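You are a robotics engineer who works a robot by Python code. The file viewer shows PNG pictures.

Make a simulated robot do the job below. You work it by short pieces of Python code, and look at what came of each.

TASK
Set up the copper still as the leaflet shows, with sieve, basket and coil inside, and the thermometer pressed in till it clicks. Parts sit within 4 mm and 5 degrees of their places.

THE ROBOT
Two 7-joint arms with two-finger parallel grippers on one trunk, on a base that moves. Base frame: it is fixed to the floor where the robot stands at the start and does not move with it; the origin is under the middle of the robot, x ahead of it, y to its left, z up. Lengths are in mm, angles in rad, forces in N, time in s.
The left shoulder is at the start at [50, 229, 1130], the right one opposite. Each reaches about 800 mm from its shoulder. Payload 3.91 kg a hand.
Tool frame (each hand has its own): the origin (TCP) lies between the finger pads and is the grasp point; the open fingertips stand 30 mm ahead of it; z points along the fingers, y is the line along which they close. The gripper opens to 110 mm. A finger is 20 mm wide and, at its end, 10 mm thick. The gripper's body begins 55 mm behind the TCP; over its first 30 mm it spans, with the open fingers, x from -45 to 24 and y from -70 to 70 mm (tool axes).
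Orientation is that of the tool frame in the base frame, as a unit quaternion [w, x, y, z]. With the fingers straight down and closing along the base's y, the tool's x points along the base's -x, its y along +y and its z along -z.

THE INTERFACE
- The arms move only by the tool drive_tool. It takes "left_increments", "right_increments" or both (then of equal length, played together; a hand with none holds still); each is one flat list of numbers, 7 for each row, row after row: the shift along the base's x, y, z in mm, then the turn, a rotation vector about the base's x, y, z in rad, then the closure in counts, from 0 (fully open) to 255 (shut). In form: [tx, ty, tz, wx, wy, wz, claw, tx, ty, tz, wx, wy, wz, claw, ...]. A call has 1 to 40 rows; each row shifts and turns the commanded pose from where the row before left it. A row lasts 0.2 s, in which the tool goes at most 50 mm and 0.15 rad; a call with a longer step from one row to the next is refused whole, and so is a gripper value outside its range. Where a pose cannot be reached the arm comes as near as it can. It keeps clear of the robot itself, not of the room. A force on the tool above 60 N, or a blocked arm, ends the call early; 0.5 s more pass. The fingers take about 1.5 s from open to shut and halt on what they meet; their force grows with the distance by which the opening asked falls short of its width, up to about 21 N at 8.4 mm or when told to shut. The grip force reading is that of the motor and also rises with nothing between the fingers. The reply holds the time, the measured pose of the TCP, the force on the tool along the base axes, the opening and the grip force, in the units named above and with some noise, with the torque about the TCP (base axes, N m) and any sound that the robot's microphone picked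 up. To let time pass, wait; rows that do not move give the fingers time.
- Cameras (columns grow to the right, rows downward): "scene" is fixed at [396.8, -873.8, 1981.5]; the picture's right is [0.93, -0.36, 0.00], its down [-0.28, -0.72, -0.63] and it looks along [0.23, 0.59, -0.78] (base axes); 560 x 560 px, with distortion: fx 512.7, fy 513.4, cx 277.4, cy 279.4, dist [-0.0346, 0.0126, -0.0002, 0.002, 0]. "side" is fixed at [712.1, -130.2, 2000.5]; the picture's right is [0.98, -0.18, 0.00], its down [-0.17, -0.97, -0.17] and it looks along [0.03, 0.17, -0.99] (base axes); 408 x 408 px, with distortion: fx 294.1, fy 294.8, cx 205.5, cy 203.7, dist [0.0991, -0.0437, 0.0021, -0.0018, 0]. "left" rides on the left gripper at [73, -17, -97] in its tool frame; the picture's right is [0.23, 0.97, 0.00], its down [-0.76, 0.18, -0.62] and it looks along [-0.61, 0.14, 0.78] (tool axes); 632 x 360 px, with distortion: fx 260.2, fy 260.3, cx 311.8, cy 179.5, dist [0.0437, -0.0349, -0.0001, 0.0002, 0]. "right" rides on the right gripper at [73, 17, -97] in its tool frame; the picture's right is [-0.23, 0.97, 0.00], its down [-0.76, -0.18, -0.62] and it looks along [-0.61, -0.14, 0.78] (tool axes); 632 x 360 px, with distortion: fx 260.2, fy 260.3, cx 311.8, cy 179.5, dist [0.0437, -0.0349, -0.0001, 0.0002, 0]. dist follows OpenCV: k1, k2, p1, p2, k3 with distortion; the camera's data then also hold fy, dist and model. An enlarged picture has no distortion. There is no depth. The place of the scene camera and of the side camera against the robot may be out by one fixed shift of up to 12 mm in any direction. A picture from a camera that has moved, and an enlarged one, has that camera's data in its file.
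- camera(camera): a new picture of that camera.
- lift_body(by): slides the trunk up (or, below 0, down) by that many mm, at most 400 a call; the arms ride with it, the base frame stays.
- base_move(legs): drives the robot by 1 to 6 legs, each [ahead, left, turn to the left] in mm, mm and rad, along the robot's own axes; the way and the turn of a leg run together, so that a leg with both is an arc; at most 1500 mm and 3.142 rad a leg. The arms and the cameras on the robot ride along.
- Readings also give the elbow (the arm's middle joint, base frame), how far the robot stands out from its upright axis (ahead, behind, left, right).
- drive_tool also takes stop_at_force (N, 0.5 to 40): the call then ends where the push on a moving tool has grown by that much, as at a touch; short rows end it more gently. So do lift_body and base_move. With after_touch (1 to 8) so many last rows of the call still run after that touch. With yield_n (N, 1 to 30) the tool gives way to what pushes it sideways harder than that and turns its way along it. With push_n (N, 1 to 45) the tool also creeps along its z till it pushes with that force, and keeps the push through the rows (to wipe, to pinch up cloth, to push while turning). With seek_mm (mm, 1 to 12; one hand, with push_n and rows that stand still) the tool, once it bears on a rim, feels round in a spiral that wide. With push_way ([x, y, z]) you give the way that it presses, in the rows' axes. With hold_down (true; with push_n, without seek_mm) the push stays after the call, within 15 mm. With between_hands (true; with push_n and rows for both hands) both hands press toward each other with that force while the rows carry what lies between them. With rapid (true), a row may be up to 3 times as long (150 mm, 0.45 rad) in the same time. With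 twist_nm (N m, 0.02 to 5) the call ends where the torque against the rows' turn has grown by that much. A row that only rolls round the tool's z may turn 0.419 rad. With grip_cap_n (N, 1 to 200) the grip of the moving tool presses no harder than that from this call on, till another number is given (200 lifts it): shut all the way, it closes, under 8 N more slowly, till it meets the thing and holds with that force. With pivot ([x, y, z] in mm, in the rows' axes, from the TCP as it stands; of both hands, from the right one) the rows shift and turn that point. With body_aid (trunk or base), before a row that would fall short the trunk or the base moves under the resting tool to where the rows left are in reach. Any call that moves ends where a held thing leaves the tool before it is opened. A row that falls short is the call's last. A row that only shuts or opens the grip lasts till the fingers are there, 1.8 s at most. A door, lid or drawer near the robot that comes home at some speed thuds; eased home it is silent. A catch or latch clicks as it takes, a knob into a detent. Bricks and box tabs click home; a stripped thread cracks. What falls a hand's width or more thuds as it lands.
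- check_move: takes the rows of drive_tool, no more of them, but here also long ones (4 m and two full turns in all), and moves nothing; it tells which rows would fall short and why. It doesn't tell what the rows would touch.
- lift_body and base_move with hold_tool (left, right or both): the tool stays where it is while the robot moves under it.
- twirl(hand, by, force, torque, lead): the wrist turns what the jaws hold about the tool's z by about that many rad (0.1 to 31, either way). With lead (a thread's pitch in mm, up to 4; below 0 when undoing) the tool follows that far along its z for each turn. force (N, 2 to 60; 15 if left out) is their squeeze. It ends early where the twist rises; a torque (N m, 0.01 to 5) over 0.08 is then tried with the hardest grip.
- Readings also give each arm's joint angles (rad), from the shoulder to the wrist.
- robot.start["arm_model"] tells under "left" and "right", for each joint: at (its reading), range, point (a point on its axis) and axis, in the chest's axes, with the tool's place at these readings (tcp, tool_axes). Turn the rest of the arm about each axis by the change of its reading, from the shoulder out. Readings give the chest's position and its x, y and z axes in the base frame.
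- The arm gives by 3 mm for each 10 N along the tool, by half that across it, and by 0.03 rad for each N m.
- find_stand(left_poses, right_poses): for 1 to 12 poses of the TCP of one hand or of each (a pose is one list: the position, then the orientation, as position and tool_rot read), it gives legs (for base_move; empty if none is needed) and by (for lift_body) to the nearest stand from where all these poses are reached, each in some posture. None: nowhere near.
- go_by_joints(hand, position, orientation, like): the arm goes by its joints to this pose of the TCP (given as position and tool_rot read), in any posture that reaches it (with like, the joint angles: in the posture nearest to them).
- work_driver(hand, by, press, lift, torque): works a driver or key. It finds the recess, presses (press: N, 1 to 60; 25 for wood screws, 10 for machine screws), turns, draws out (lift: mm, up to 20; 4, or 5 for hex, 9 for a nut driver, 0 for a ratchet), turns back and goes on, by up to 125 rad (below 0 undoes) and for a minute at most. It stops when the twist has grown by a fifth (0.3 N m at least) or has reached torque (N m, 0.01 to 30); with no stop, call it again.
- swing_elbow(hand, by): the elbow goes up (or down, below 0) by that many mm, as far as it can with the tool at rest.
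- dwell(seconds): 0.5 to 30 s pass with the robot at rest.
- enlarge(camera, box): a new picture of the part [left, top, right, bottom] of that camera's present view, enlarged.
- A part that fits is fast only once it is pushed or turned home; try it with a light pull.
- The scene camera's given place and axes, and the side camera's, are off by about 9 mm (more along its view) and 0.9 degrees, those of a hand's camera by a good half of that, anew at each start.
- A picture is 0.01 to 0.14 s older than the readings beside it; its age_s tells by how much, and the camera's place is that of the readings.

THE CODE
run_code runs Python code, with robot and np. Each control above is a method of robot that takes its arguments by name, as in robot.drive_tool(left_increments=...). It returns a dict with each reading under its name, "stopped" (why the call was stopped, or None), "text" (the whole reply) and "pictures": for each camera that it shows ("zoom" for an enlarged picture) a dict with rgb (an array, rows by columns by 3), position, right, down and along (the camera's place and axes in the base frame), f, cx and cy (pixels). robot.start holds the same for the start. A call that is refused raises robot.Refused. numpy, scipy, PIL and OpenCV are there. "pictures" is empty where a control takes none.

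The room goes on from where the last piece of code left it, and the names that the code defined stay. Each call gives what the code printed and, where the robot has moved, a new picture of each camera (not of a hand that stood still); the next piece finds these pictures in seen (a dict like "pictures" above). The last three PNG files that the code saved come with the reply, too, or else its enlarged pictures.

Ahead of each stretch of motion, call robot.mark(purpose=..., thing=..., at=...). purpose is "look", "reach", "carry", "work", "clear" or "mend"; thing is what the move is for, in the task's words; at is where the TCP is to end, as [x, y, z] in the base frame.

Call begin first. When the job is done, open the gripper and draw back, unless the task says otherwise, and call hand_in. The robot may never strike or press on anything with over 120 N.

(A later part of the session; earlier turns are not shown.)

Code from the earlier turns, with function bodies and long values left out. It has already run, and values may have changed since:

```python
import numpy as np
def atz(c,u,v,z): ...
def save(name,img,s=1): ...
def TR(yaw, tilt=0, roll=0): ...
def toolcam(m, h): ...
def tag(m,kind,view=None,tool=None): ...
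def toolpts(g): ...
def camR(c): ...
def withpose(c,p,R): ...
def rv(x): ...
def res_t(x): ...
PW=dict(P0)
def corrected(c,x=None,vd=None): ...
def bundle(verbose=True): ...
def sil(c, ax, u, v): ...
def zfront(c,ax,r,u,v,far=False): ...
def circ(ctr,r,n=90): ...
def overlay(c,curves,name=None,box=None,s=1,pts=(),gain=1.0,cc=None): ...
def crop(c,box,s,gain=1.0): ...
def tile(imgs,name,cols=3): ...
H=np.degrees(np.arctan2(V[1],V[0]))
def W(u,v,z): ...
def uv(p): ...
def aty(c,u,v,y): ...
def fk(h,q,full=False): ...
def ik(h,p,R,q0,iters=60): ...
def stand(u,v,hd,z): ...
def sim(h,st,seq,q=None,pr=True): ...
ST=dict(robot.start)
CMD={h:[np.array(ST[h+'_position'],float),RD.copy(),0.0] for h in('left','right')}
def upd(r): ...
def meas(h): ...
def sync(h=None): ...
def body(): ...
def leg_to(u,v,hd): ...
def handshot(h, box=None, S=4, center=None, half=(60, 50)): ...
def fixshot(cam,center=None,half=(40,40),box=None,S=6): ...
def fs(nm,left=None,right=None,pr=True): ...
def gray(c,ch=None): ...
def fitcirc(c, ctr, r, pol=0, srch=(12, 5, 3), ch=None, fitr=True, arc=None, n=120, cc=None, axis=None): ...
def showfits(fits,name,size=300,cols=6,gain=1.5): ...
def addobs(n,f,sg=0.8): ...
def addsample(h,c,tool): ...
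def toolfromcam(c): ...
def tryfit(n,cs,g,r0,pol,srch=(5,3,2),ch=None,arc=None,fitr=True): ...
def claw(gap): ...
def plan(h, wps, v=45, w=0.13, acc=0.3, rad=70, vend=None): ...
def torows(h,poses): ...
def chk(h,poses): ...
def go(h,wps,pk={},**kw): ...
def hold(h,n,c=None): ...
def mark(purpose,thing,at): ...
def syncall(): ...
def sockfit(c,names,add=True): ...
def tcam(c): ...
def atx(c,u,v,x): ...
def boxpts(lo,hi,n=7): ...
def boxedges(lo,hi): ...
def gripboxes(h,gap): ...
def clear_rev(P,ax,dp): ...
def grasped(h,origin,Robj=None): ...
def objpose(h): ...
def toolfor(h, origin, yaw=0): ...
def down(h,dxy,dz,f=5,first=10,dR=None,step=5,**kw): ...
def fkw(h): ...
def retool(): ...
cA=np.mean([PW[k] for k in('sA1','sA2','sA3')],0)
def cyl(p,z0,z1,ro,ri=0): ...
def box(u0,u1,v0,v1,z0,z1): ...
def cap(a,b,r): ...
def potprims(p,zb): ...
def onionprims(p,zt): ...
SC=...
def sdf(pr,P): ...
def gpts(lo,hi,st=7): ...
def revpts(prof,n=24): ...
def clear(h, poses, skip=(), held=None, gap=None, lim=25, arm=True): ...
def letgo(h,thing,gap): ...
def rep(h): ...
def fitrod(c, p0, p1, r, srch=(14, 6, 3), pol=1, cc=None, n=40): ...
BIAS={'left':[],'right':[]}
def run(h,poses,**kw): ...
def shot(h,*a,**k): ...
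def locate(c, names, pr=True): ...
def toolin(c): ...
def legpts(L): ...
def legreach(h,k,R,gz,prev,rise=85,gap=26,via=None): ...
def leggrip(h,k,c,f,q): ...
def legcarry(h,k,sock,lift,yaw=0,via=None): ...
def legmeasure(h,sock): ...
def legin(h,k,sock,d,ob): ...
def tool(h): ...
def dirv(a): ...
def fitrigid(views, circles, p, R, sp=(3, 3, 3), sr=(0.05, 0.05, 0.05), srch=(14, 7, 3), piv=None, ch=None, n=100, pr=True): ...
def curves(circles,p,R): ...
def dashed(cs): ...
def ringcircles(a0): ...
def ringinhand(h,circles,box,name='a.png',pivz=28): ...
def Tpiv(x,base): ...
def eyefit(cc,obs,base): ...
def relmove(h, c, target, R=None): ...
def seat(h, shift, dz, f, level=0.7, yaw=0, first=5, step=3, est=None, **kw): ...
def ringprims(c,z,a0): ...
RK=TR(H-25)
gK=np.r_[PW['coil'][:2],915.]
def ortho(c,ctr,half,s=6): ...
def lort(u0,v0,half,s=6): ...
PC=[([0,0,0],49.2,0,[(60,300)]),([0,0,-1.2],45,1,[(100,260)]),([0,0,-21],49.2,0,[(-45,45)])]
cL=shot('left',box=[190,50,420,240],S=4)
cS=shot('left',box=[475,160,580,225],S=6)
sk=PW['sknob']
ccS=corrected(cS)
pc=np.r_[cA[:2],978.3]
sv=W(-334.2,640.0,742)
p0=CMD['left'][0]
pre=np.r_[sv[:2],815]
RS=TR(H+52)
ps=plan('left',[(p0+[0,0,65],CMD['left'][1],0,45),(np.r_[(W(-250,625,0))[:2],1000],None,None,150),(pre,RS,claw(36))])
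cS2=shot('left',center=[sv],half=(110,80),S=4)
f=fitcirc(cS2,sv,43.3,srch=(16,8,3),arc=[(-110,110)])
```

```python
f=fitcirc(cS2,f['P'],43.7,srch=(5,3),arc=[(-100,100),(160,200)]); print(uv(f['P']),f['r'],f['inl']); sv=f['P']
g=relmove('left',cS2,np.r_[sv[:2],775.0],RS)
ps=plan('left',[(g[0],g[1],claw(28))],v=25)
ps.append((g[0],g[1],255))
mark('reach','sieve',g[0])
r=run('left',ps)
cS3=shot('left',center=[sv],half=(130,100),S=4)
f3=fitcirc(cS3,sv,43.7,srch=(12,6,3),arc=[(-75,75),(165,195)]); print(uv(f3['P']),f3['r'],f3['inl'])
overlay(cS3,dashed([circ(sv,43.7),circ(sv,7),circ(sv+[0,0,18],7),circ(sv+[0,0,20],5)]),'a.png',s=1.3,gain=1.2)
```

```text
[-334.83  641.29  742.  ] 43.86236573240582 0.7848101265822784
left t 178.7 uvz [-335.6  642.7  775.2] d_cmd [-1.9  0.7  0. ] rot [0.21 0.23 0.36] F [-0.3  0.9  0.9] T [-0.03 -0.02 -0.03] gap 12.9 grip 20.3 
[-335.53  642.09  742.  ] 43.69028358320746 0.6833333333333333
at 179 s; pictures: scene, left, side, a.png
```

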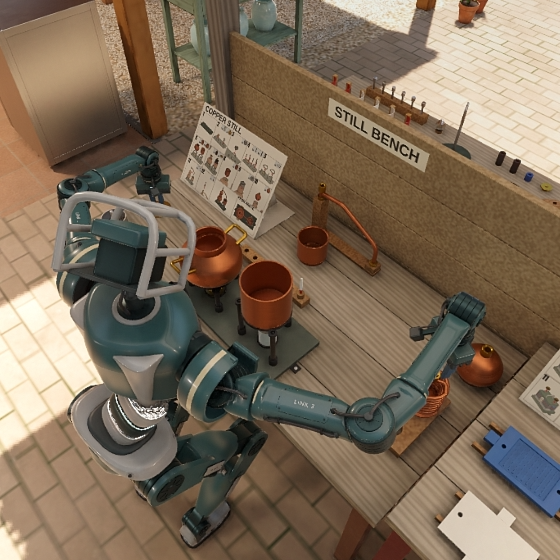

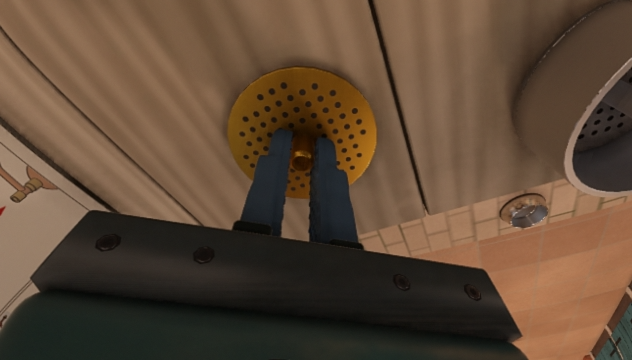

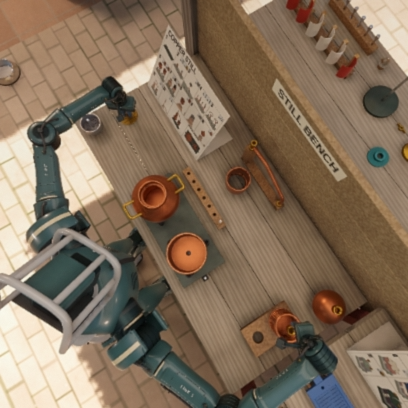

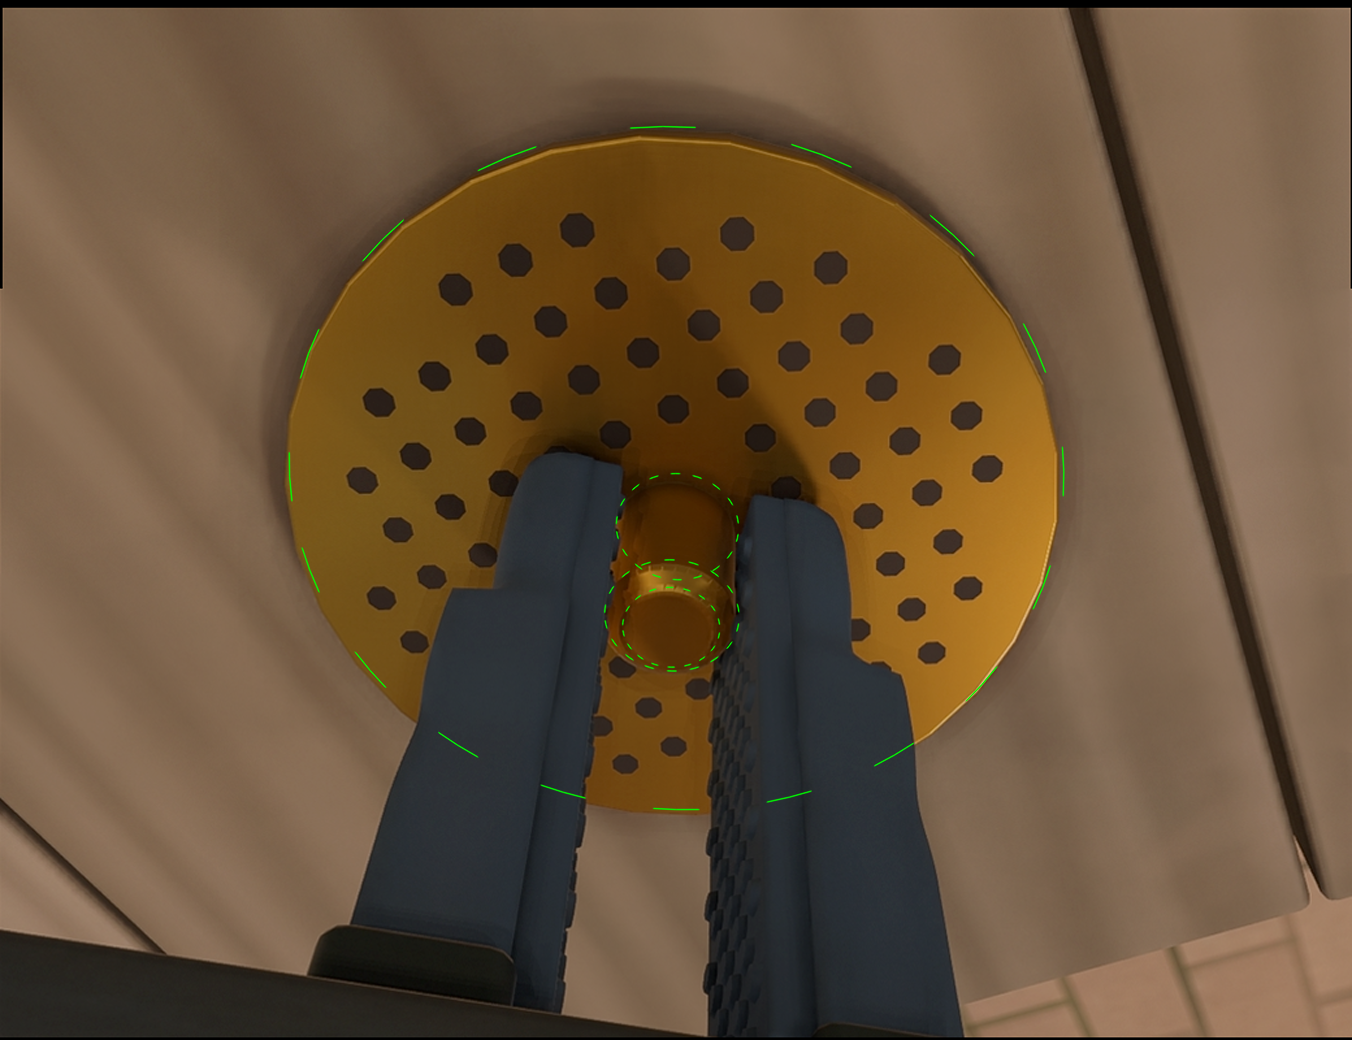

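```python
grasped('left',f3['P']); SC.pop('sieve',None)
potc=W(97.1,562.9,978.3)
pt,Rt=toolfor('left',potc+[0,0,15],-35)
p0=CMD['left'][0]
svpts=np.concatenate([circ([0,0,-3],43.7,24),circ([0,0,0],43.7,24)])
ps=plan('left',[(p0+[0,0,60],CMD['left'][1],None,50),(W(-170,610,1060),None,None,150),(pt+[0,0,35],Rt,None,40),(pt,Rt,None)])
clear('left',ps,held=svpts,gap=13)
mark('carry','sieve',toolfor('left',potc-[0,0,20],-35)[0])
r=run('left',ps)
po,Ro=objpose('left')
cS4=shot('left',center=[po],half=(130,110),S=4)
f4=fitcirc(cS4,po,43.7,srch=(8,4,3),arc=[(-75,75),(165,195)]); print(uv(f4['P']),f4['r'],f4['inl'],uv(po))
overlay(cS4,dashed([circ(po,43.7),circ(potc,49.1),circ(potc,46.5),circ(potc-[0,0,21],49.1)]),'a.png',s=1.3,gain=1.2)
```

```text
in tool [ 0.23  0.2  33.31]
clear: held-table 11.0@0.0, held-pot 12.3@1.0, fing-table 17.5@0.0
   rows 17 q end [ 2.14  0.7  -1.57  1.98 -1.03  1.72 -1.65] q7 -2.44 -1.65 elbow [-170.  438. 1161.]
left t 182.6 uvz [  97.1  561.1 1027.6] d_cmd [-0.1 -1.9  1. ] rot [ 0.11 -0.31  0.24] F [-0.1 -0.3  0.5] T [ 0.01 -0.   -0.01] gap 12.9 grip 21.2 
[ 96.83 561.57 994.08] 43.76788389738617 0.55 [ 96.85 561.38 994.08]
at 183 s; pictures: scene, left, side, a.png
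```

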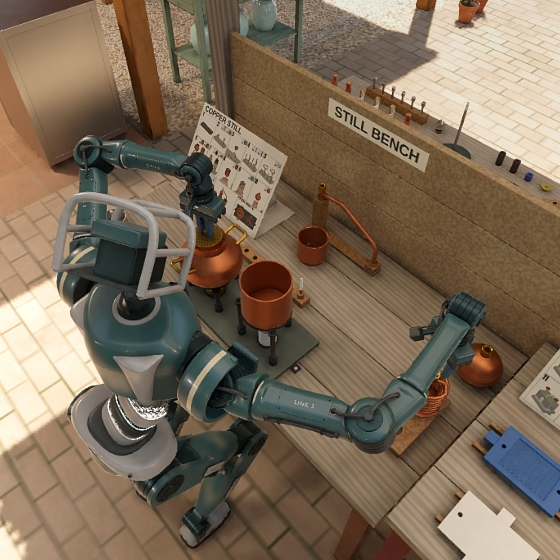

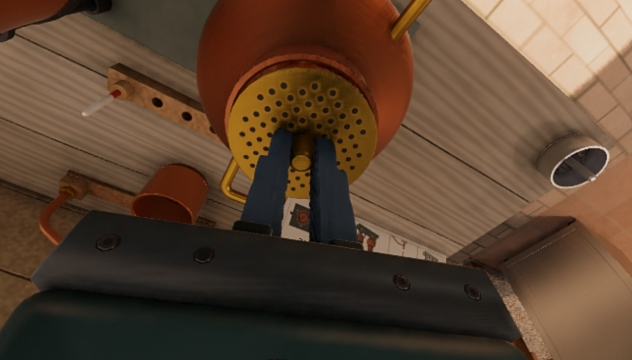

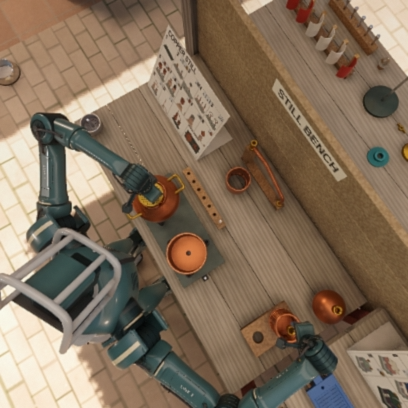

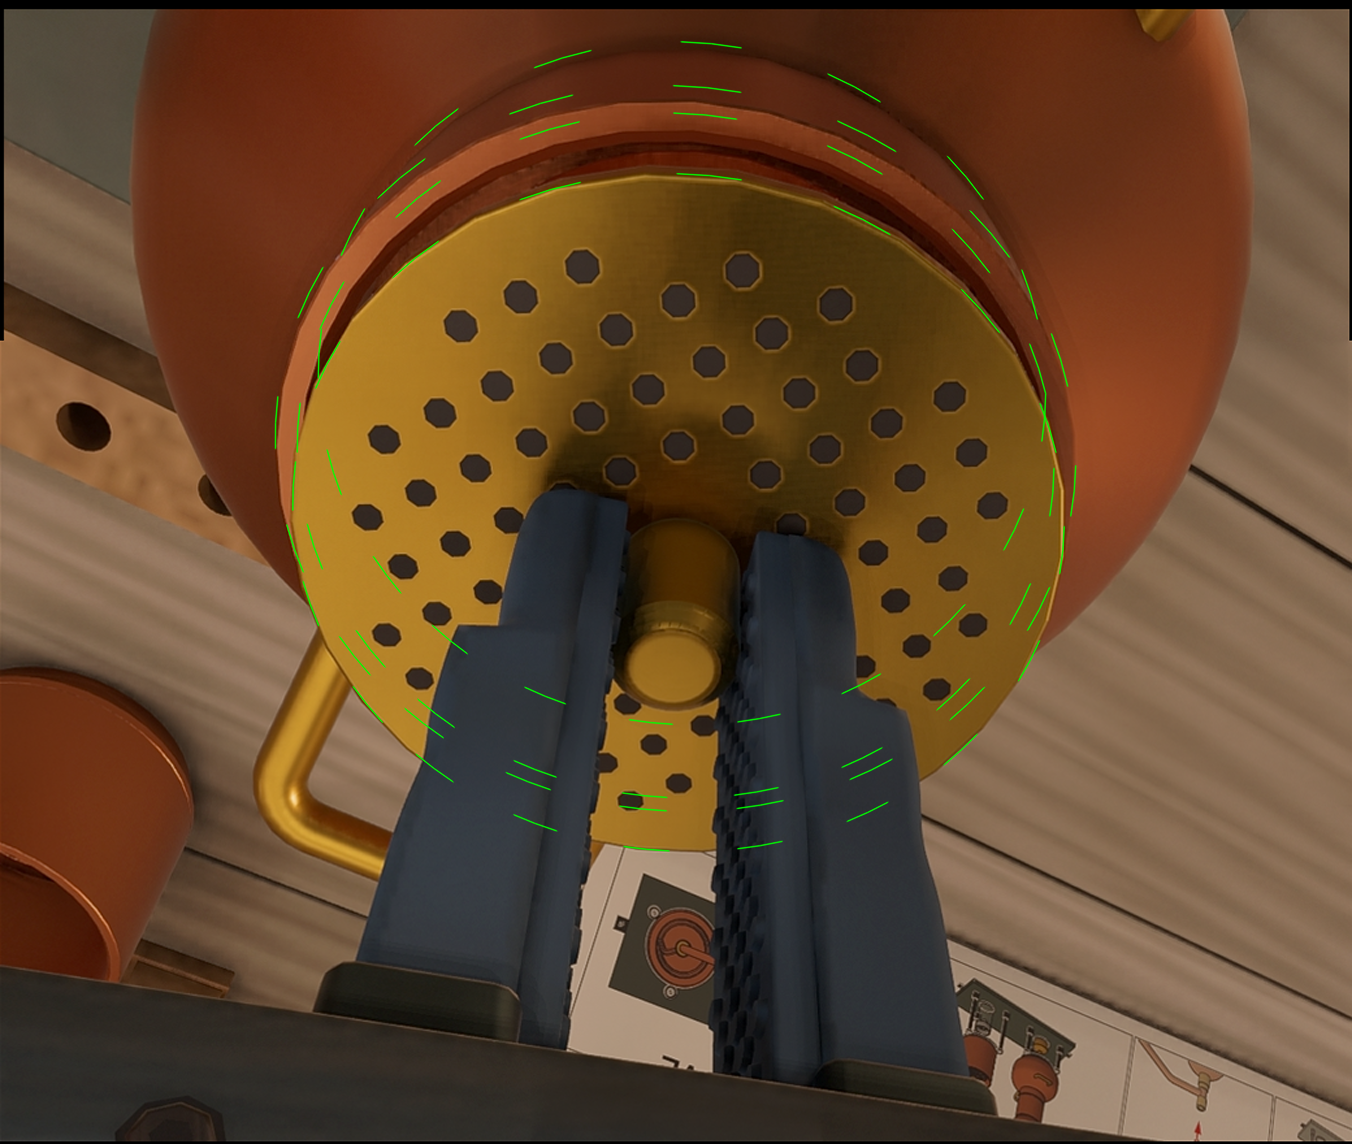

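```python
fp=fitcirc(cS4,potc+W(0,1.5,0),49.0,srch=(6,3,2),arc=[(-70,70)],fitr=False); print(uv(fp['P']),fp['inl'])
r=seat('left',W(0.2,2.3,0),42,f=4,step=4,first=8); 
po,Ro=objpose('left'); print(uv(po))
```

```text
[ 96.41 564.17 978.3 ] 0.7608695652173914
left t 185.4 uvz [ 96.8 565.6 990.7] d_cmd [-0.8  0.2  6.1] rot [-0.15 -0.23  0.24] F [-0.4 -0.7 -0.3] T [ 0.07 -0.01  0.  ] gap 12.9 grip 21.0 STOP
    stopped in row 11 (left hand): the force on the tool changed by as much as was asked
[ 96.59 565.09 957.42]
at 185 s; pictures: scene, left, side
```

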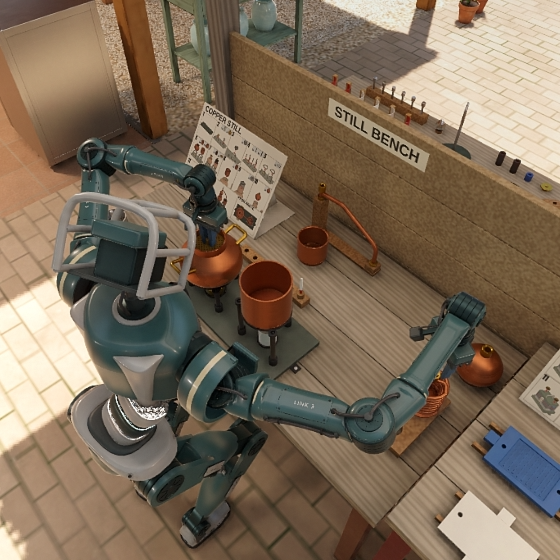

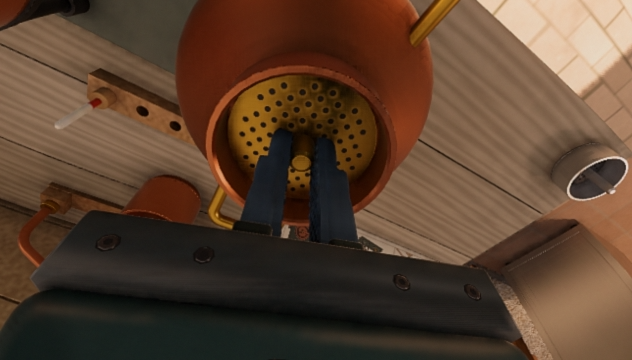

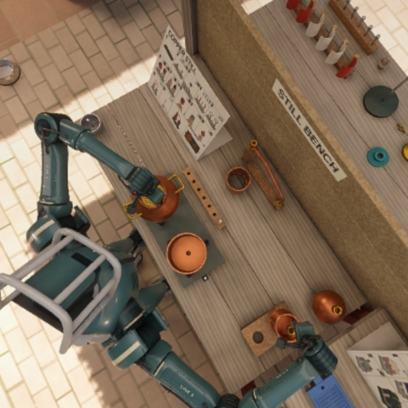

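```python
r=letgo('left','sieve',32)
ck=PW['coil']; print(uv(ck), uv(gK) if isinstance(gK,np.ndarray) else gK)
cK=shot('right',center=[ck],half=(130,120),S=4)
fk_=fitcirc(cK,ck,14.3,srch=(10,5,3)); print(uv(fk_['P']),fk_['r'],fk_['inl'])
overlay(cK,dashed([circ(ck,14.3),circ(ck-[0,0,22],14.3),circ(np.r_[ck[:2],762],48)]),'a.png',s=1.3,gain=1.3)
cL2=shot('left',center=[potc],half=(120,100),S=4); save('b.png',cL2['rgb'])
```

```text
left t 185.9 uvz [ 96.8 565.6 990.7] d_cmd [-0.8  0.2  0. ] rot [-0.15 -0.23  0.24] F [0.9 0.3 0.5] T [0.03 0.03 0.  ] gap 32.0 grip 0.2 
[747.75 733.18 903.5 ] [747.75 733.18 915.  ]
[748.5  732.71 903.5 ] 14.434314509883269 0.8333333333333334
at 186 s; pictures: scene, left, side, a.png, b.png
```

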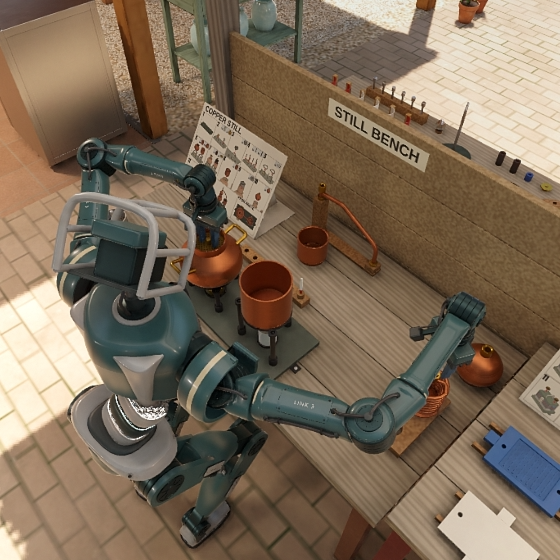

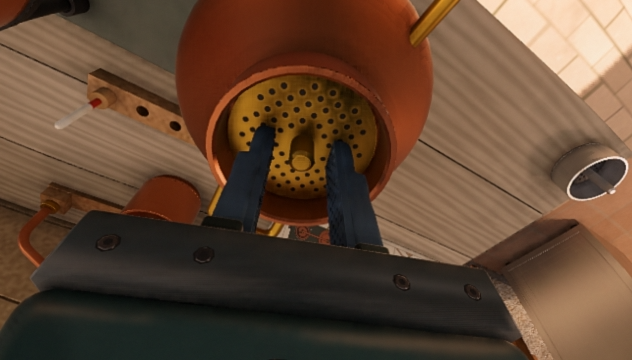

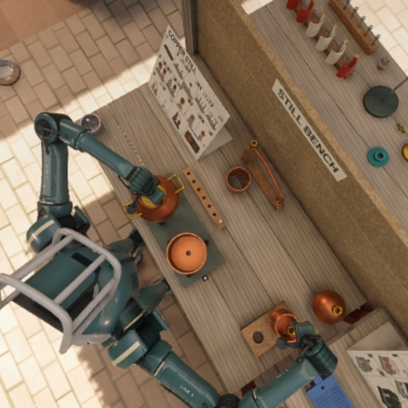

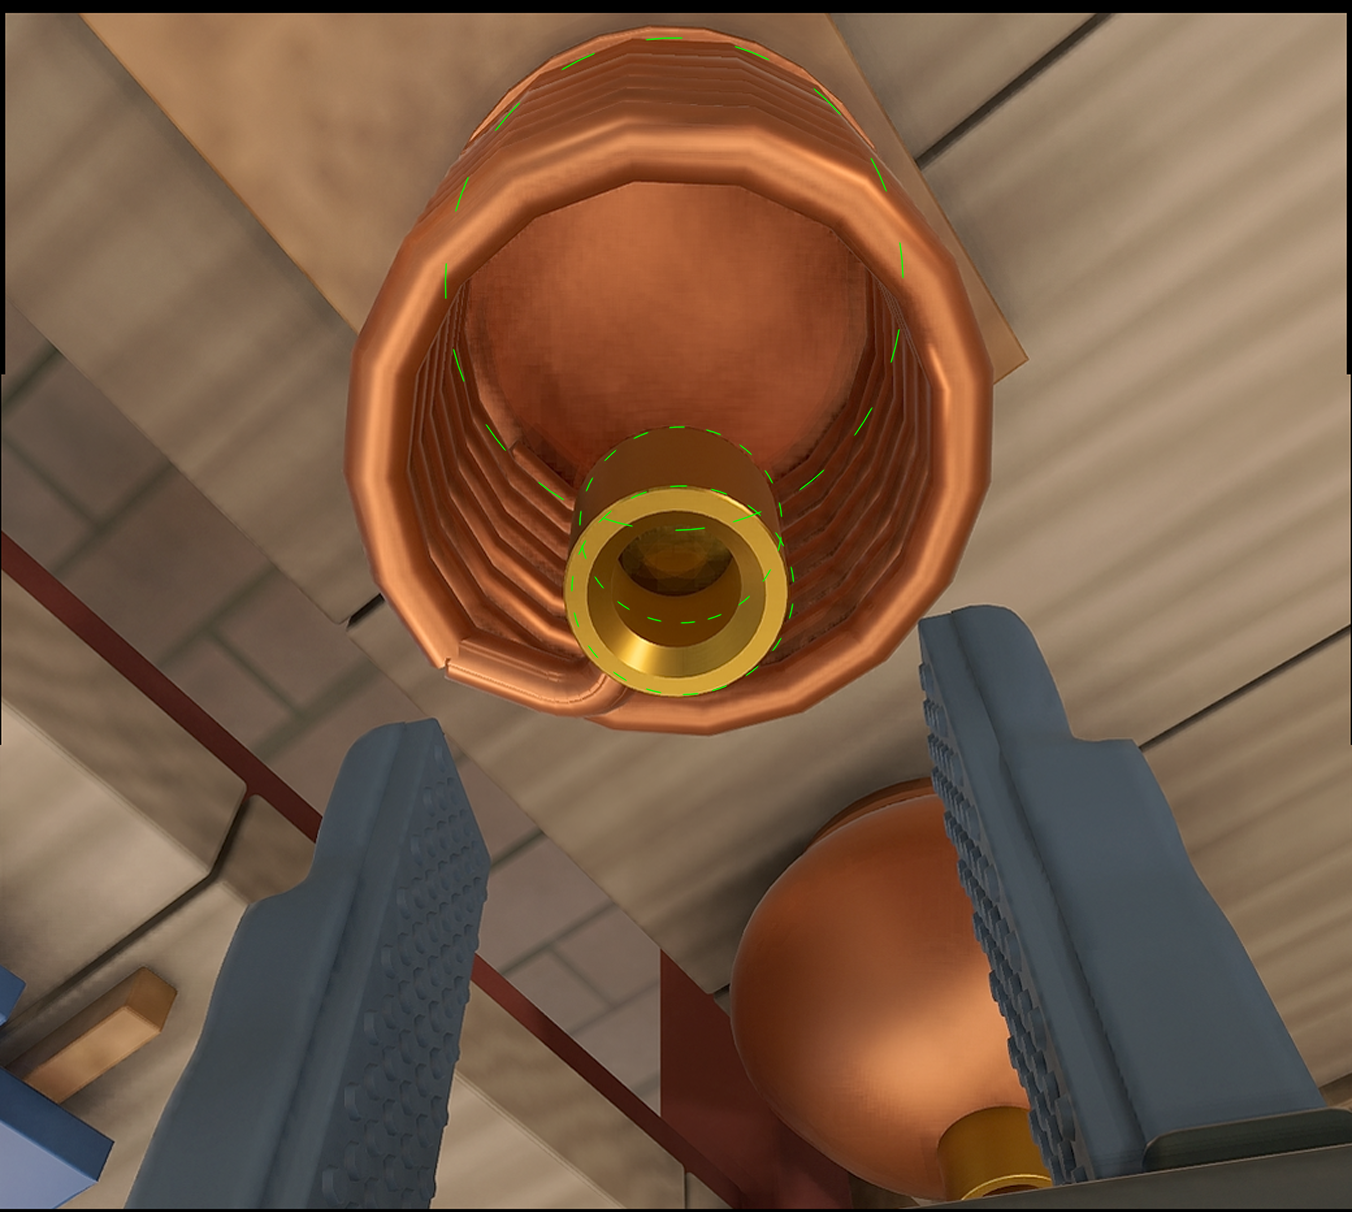

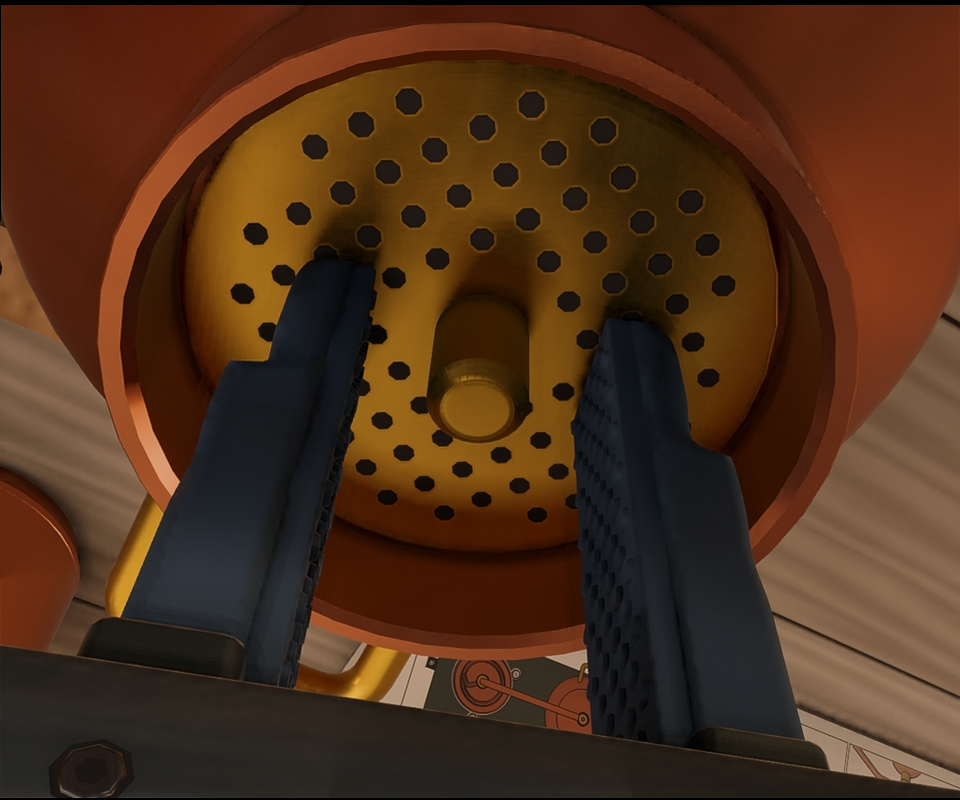

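```python
am=robot.start['arm_model']
print([j['range'] for j in am['right']['joints']] if 'joints' in am['right'] else am['right'])
print([j['range'] for j in am['left']['joints']] if 'joints' in am['left'] else am['left'])
body(); print(ST['left_joint angles'],ST['right_joint angles'], ST['text'])
```

```text
{'at': [1.92318, 0.44558, -1.79367, 1.8298, -1.27933, 1.4303, -1.81305], 'range': [[-1.15192, 2.96706], [-0.40143, 2.56563], [-2.56563, 2.56563], [0.03491, 2.51327], [-2.86234, 2.86234], [-2.00713, 2.00713], [-3.00197, 3.00197]], 'point': [[50.0, -164.6, 0.0], [50.0, -229.0, 0.0], [128.8, -269.1, 29.0], [322.0, -345.0, 95.3], [363.6, -256.6, 87.5], [412.2, -60.5, 59.0], [412.2, -60.5, 4.0]], 'axis': [[0.0, -1.0, 0.0], [0.3451, 0.0, -0.9386], [0.8469, -0.431, 0.3114], [-0.2472, 0.1994, 0.9482], [0.2382, 0.9611, -0.14], [-0.9707, 0.2405, -0.0005], [0.0005, -0.0001, -1.0]], 'slides': [False, False, False, False, False, False, False], 'tcp': [412.3, -60.5, -131.0], 'tool_axes': [[-1.0, 0.0006, -0.0005], [0.0006, 1.0, -0.0001], [0.0005, -0.0001, -1.0]]}
{'at': [1.73695, 0.97878, -1.37043, 1.59977, -1.46259, 1.90485, -2.49216], 'range': [[-1.15192, 2.96706], [-0.40143, 2.56563], [-2.56563, 2.56563], [0.03491, 2.51327], [-2.86234, 2.86234], [-2.00713, 2.00713], [-3.00197, 3.00197]], 'point': [[50.0, 164.6, 0.0], [50.0, 229.0, 0.0], [101.2, 306.2, 8.6], [236.0, 475.3, 35.2], [319.7, 436.8, 68.7], [473.3, 320.4, 135.6], [473.3, 320.4, 80.6]], 'axis': [[0.0, -1.0, 0.0], [-0.1654, 0.0, 0.9862], [-0.5504, -0.8298, -0.0923], [0.3249, -0.111, -0.9392], [-0.7529, 0.5707, -0.3279], [0.6041, 0.7969, -0.0002], [0.0001, 0.0002, 1.0]], 'slides': [False, False, False, False, False, False, False], 'tcp': [473.3, 320.3, -54.4], 'tool_axes': [[-1.0, -0.0008, 0.0001], [-0.0008, 1.0, -0.0002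], [-0.0001, -0.0002, -1.0]]}
base uv [272.9 231.1] hd 7.6 chest z 1024.9 elbows [-170.  431. 1160.] [ 771.  444. 1087.] qL [2.162, 0.71, -1.705, 2.037, -1.061, 1.604, -1.669] qR [2.251, 1.258, -2.046, 1.295, -1.422, 1.792, -2.567]
[2.162, 0.71, -1.705, 2.037, -1.061, 1.604, -1.669] [2.251, 1.258, -2.046, 1.295, -1.422, 1.792, -2.567] time_s: 185.9
left_position: [562.5, 113.2, 990.7]
left_tool_rot: [0.0, -0.329, 0.944, 0.0]
left_contact_force: [0.6, -0.7, 0.5]
left_mean force: [-0.12, 0.05, 0.07]
left_ft_torque: [0.04, -0.02, 0.0]
left_finger_gap: 32.0
left_gripper_force: 0.2
left_joint angles: [2.162, 0.71, -1.705, 2.037, -1.061, 1.604, -1.669]
left_elbow: [341.4, 313.5, 1160.2]
right_position: [955.5, -433.8, 968.2]
right_tool_rot: [0.001, 0.034, 0.999, 0.003]
right_contact_force: [-0.3, -0.8, 0.3]
right_mean force: [-0.31, -0.07, -0.16]
right_ft_torque: [0.0, 0.02, -0.01]
right_finger_gap: 50.3
right_gripper_force: 0.0
right_joint angles: [2.251, 1.258, -2.046, 1.295, -1.422, 1.792, -2.567]
right_elbow: [691.6, -559.7, 1086.6]
left joints allow a turn about the tool's z of: [1.396, -5.236]
trunk travel left (down, up): [-245.0, 258.0]
robot x, y, heading: [313.8, -171.5, 0.5]
stands out: [486.0, 295.0, 478.0, 597.0]
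chest position: [315.3, -172.6, 1024.9]
chest axes: [[0.8774, 0.4797, 0.0], [-0.4797, 0.8774, 0.0], [0.0, 0.0, 1.0]]
stops so far: 1
at 186 s; pictures: none, as the robot has not moved
```

```python
qL=np.array(ST['left_joint angles']); qR=np.array(ST['right_joint angles'])
for z in (1085,1125):
    print('chest',z)
    st=stand(273,231,7.6,z)
    Rc_=TR(H-8,24)
    sim('right',st,[('coilup',W(748,733,915+z-1025),RK),('coilhi',W(520,640,1210),RK),('coilhi',W(337,563,1205),RK),('coilin',W(337,563,1060),RK),('out',W(400,600,1130),RK),
       ('onionpre',W(790,918,930),TR(H-40,28)),('onion',W(790,918,875)-dirv(H-40)*10,TR(H-40,28)),('on2',W(400,650,1200),TR(H-10,28)),('on3',W(97,563,1200),TR(H+20,28)),('on4',W(97,563,1175),TR(H+20,28))],qR)
    sim('left',st,[('up',W(97,565,991+z-1025),TR(H+17)),('colpre',W(185,870,900),TR(H+0,24)),('col',W(185,884,825),TR(H+0,24)),('colup',W(150,750,1080),TR(H+0,24)),('colpl',W(97,560,1055),TR(H+0,24)),
        ('bask',W(-367,485,815),TR(H+65)),('baskhi',W(97,563,1150),TR(H+20)),('baskin',W(97,563,1050),TR(H+20))],qL)
```

```text
chest 1085
coilup   err 0.0 0.000 way 0 q [ 2.17  1.31 -2.08  1.36 -1.44  1.67 -2.55] elbow [ 774.  435. 1132.] d 499
coilhi   err 0.0 0.000 way 0 q [ 2.65  0.89 -2.01  1.59 -0.91  1.99 -1.88] elbow [ 707.  446. 1266.] d 456
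coilhi   err 0.0 0.000 way 0 q [ 2.67  0.52 -1.89  1.72 -0.61  1.73 -1.45] elbow [ 612.  460. 1331.] d 429
coilin   err 0.0 0.000 way 0 q [ 2.53  0.58 -2.02  2.1  -0.82  1.36 -1.33] elbow [ 625.  492. 1301.] d 339
out      err 0.0 0.000 way 0 q [ 2.61  0.73 -2.03  1.91 -0.79  1.63 -1.55] elbow [ 668.  467. 1289.] d 384
onionpre err 0.0 0.000 way 0 q [ 1.84  0.82 -2.28  0.67 -1.36  1.02 -2.46] elbow [ 678.  556. 1133.] d 590
onion    err 0.0 0.000 way 0 q [ 1.73  0.8  -2.28  0.66 -1.35  0.92 -2.41] elbow [ 672.  564. 1108.] d 590
on2      err 0.0 0.000 way 0 q [ 2.75  0.66 -2.02  1.87 -1.11  1.57 -1.81] elbow [ 654.  438. 1318.] d 394
on3      err 0.0 0.000 way 0 q [ 2.61 -0.08 -1.71  1.4  -0.97  1.4  -1.91] elbow [ 427.  461. 1349.] d 492
on4      err 0.0 0.000 way 0 q [ 2.6  -0.08 -1.73  1.48 -0.99  1.34 -1.86] elbow [ 428.  465. 1346.] d 478
up       err 0.0 0.000 way 0 q [ 2.16  0.7  -1.7   2.03 -1.06  1.6  -1.67] elbow [-172.  432. 1221.] d 356
colpre   err 0.0 0.000 way 0 q [ 1.69  0.05 -1.87  0.94 -1.61  1.11 -2.32] elbow [   3.  557. 1116.] d 562
col      err 0.0 0.000 way 0 q [ 1.54 -0.03 -1.9   0.76 -1.64  1.   -2.39] elbow [  27.  560. 1068.] d 582
colup    err 0.0 0.000 way 0 q [ 2.09  0.38 -1.74  1.53 -1.45  1.4  -2.13] elbow [ -90.  494. 1228.] d 468
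colpl    err 0.0 0.000 way 0 q [ 2.25  0.8  -1.69  2.32 -1.38  1.45 -1.76] elbow [-192.  400. 1228.] d 279
bask     err 0.0 0.000 way 0 q [ 1.96  1.64 -2.19  1.49 -1.58  1.34 -2.28] elbow [-268.  209. 1072.] d 476
baskhi   err 0.0 0.000 way 0 q [ 2.34  0.64 -1.65  1.81 -0.88  1.78 -1.7 ] elbow [-154.  415. 1264.] d 408
baskin   err 0.0 0.000 way 0 q [ 2.2   0.7  -1.75  2.04 -1.04  1.58 -1.63] elbow [-171.  428. 1229.] d 354
chest 1125
coilup   err 0.0 0.000 way 0 q [ 2.17  1.31 -2.08  1.36 -1.44  1.67 -2.55] elbow [ 774.  435. 1172.] d 499
coilhi   err 0.0 0.000 way 0 q [ 2.49  0.99 -1.85  1.71 -0.99  1.98 -1.79] elbow [ 724.  461. 1270.] d 430
coilhi   err 0.0 0.000 way 0 q [ 2.51  0.58 -1.76  1.84 -0.73  1.7  -1.33] elbow [ 624.  493. 1340.] d 401
coilin   err 0.0 0.000 way 0 q [ 2.33  0.62 -1.92  2.16 -0.99  1.36 -1.2 ] elbow [ 631.  527. 1301.] d 322
out      err 0.0 0.000 way 0 q [ 2.42  0.8  -1.9   2.01 -0.92  1.62 -1.44] elbow [ 680.  494. 1293.] d 361
onionpre err 0.0 0.000 way 0 q [ 1.72  0.84 -2.14  0.66 -1.46  0.99 -2.43] elbow [ 681.  558. 1147.] d 590
onion    err 0.0 0.000 way 0 q [ 1.59  0.79 -2.13  0.6  -1.43  0.89 -2.41] elbow [ 669.  567. 1119.] d 594
on2      err 0.0 0.000 way 0 q [ 2.59  0.73 -1.89  1.99 -1.24  1.6  -1.7 ] elbow [ 668.  469. 1328.] d 366
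on3      err 0.0 0.000 way 0 q [ 2.48 -0.07 -1.63  1.52 -1.14  1.41 -1.78] elbow [ 428.  495. 1367.] d 470
on4      err 0.0 0.000 way 0 q [ 2.46 -0.07 -1.66  1.58 -1.17  1.36 -1.73] elbow [ 427.  500. 1362.] d 458
up       err 0.0 0.000 way 0 q [ 2.16  0.7  -1.7   2.03 -1.06  1.6  -1.67] elbow [-172.  432. 1261.] d 356
colpre   err 0.1 0.000 way 0 q [ 1.62  0.04 -1.89  0.92 -1.64  1.05 -2.31] elbow [   6.  559. 1135.] d 564
col      err 0.0 0.000 way 0 q [ 1.46 -0.07 -1.92  0.67 -1.66  0.94 -2.41] elbow [  39.  558. 1083.] d 589
colup    err 0.0 0.000 way 0 q [ 2.04  0.39 -1.78  1.59 -1.51  1.33 -2.08] elbow [ -95.  499. 1254.] d 455
colpl    err 0.0 0.000 way 0 q [ 2.2   0.8  -1.77  2.39 -1.5   1.38 -1.69] elbow [-193.  409. 1256.] d 261
bask     err 0.0 0.000 way 0 q [ 1.91  1.59 -2.29  1.44 -1.53  1.19 -2.29] elbow [-270.  223. 1116.] d 484
baskhi   err 0.0 0.000 way 0 q [ 2.31  0.67 -1.72  1.92 -0.92  1.68 -1.69] elbow [-161.  416. 1295.] d 384
baskin   err 0.0 0.000 way 0 q [ 2.17  0.71 -1.83  2.1  -1.12  1.48 -1.61] elbow [-173.  432. 1260.] d 338
at 186 s; pictures: none, as the robot has not moved
```

```python
kc=fk_['P']
g=relmove('right',cK,np.r_[kc[:2],914.5],RK)
ps=plan('right',[(g[0],g[1],claw(44))],v=25)
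ps.append((g[0],g[1],255))
mark('reach','coil',g[0])
r=run('right',ps)
cK2=shot('right',center=[kc],half=(120,130),S=4)
f2=fitcirc(cK2,kc,14.4,srch=(10,5,3),arc=[(-50,50),(150,210)]); print(uv(f2['P']),f2['r'],f2['inl'])
overlay(cK2,dashed([circ(kc,14.4),circ(kc-[0,0,22],14.4),circ(np.r_[kc[:2],765],50)]),'a.png',s=1.3,gain=1.3)
```

```text
right t 187.9 uvz [747.6 732.9 912.7] d_cmd [-0.3  1.5 -2.5] rot [0.01 0.57 0.27] F [ 0.2  1.4 -0.7] T [-0.01 -0.02  0.04] gap 26.8 grip 21.1 
[747.97 732.55 903.5 ] 14.47768122510143 0.9622641509433962
at 188 s; pictures: scene, right, side, a.png
```

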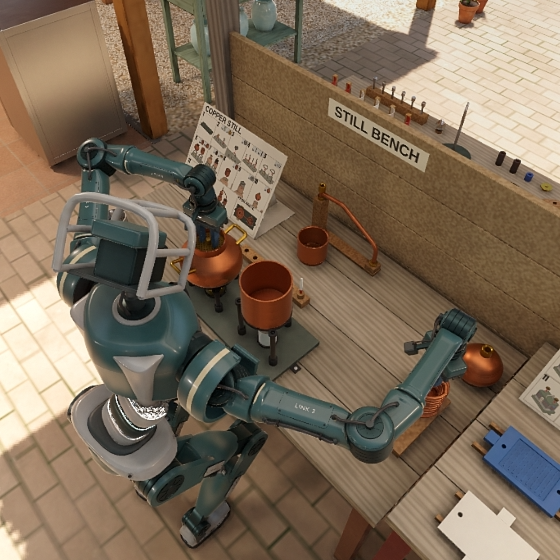

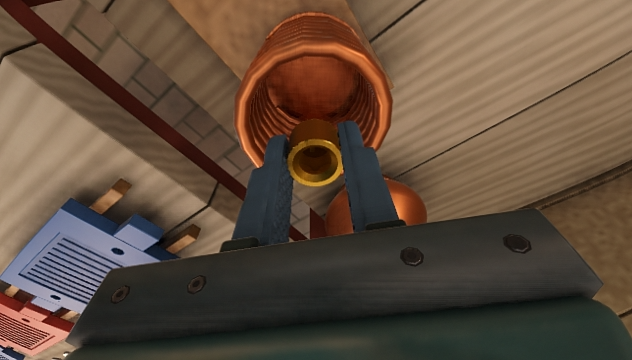

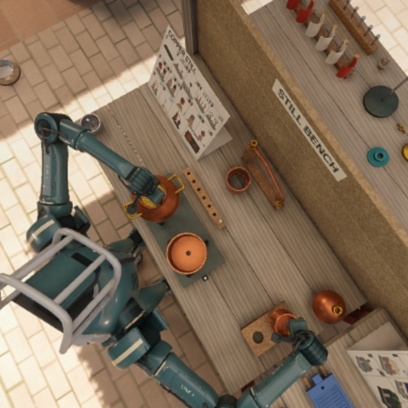

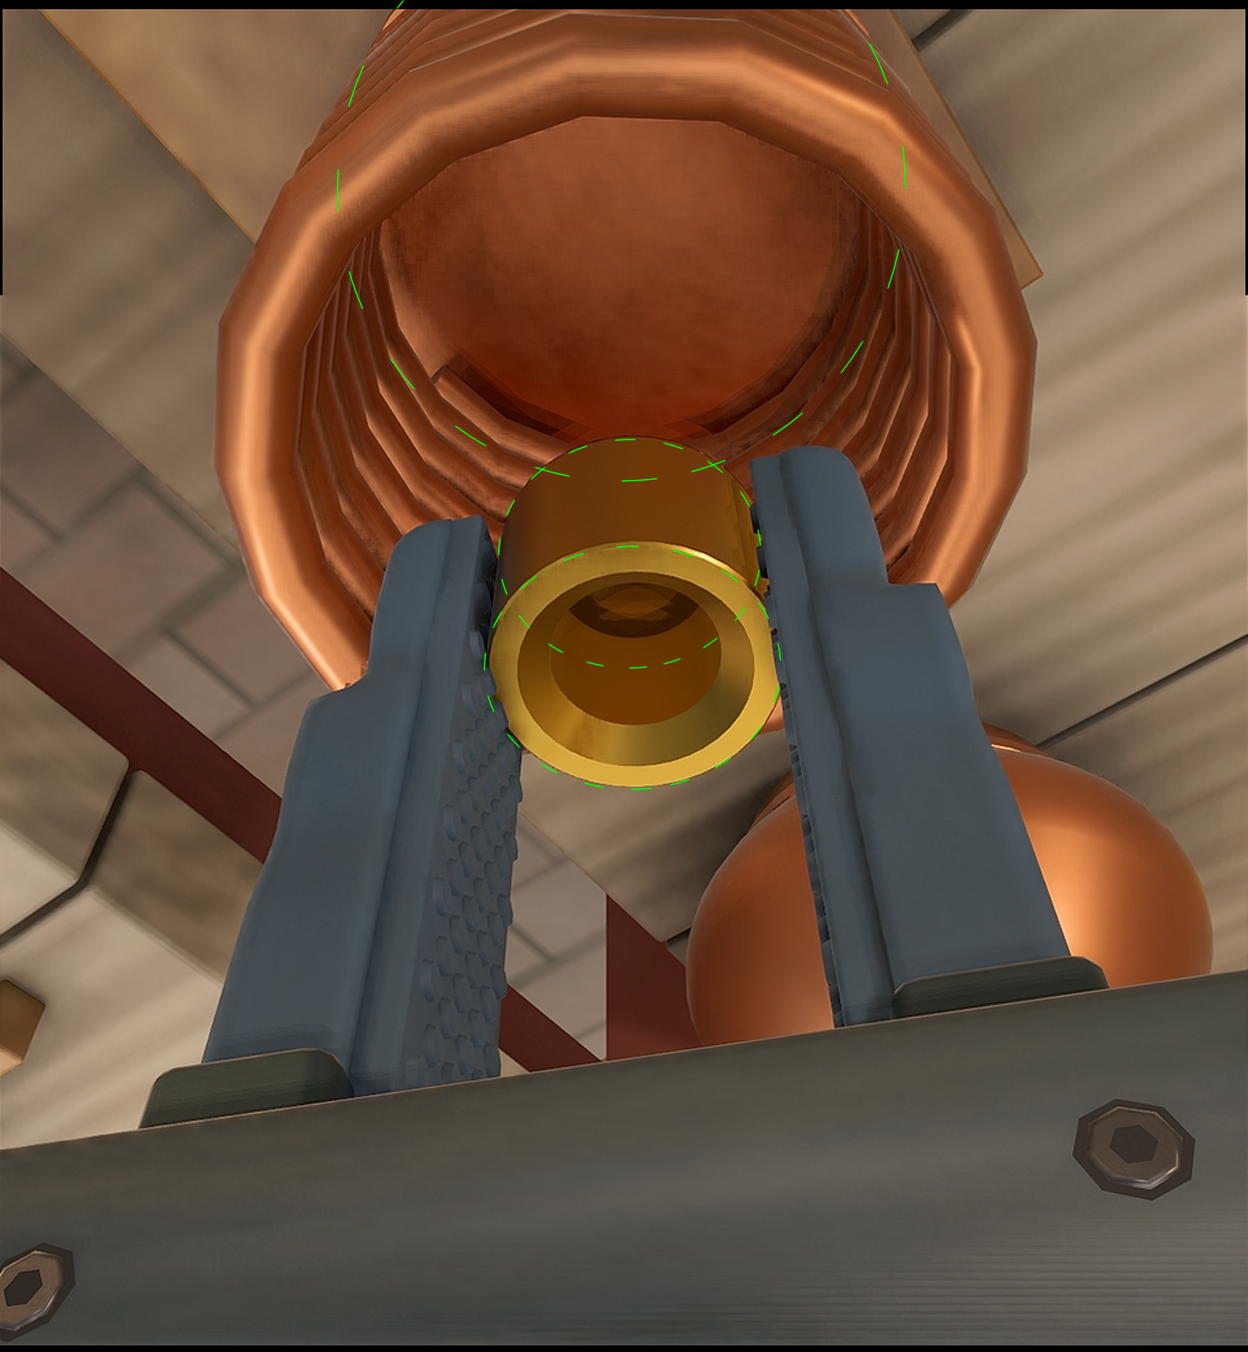

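```python
grasped('right',f2['P']); cK2=shot('right',box=[210,0,420,210],S=4)
SC.pop('coil',None)
mark('carry','coil',CMD['right'][0]+[0,0,90])
r=upd(robot.lift_body(by=90)); sync(); BIAS['left']=[]; BIAS['right']=[]; rep('right'); rep('left'); body()
cK3=shot('right',box=[210,0,420,210],S=4)
po,Ro=objpose('right'); print(uv(po))
sK=fixshot('scene',center=[po,po-[0,0,170]],half=(35,15))
tile([cK2['rgb'],cK3['rgb']],'a.png',2)
overlay(sK,dashed([circ(po,14.4),circ(po-[0,0,141.5],50)]),'b.png',s=1.5,gain=1.3)
```

```text
in tool [ 0.07 -0.11  9.71]
right t 189.6 uvz [ 747.1  733.6 1001.8] d_cmd [0. 0. 0.] rot [0. 0. 0.] F [ 0.4  0.  -3.1] T [ 0.01 -0.01  0.02] gap 26.7 grip 21.2 
left t 189.6 uvz [  97.7  564.9 1080.3] d_cmd [0. 0. 0.] rot [0. 0. 0.] F [-0.2  0.2 -0.3] T [ 0.01  0.01 -0.03] gap 32.0 grip 0.1 
base uv [273.  231.2] hd 7.6 chest z 1112.3 elbows [-173.  432. 1251.] [ 775.  436. 1160.] qL [2.166, 0.71, -1.705, 2.035, -1.056, 1.606, -1.67] qR [2.187, 1.309, -2.101, 1.372, -1.436, 1.665, -2.546]
[747.18 733.49 992.09]
at 190 s; pictures: scene, right, left, side, a.png, b.png
```

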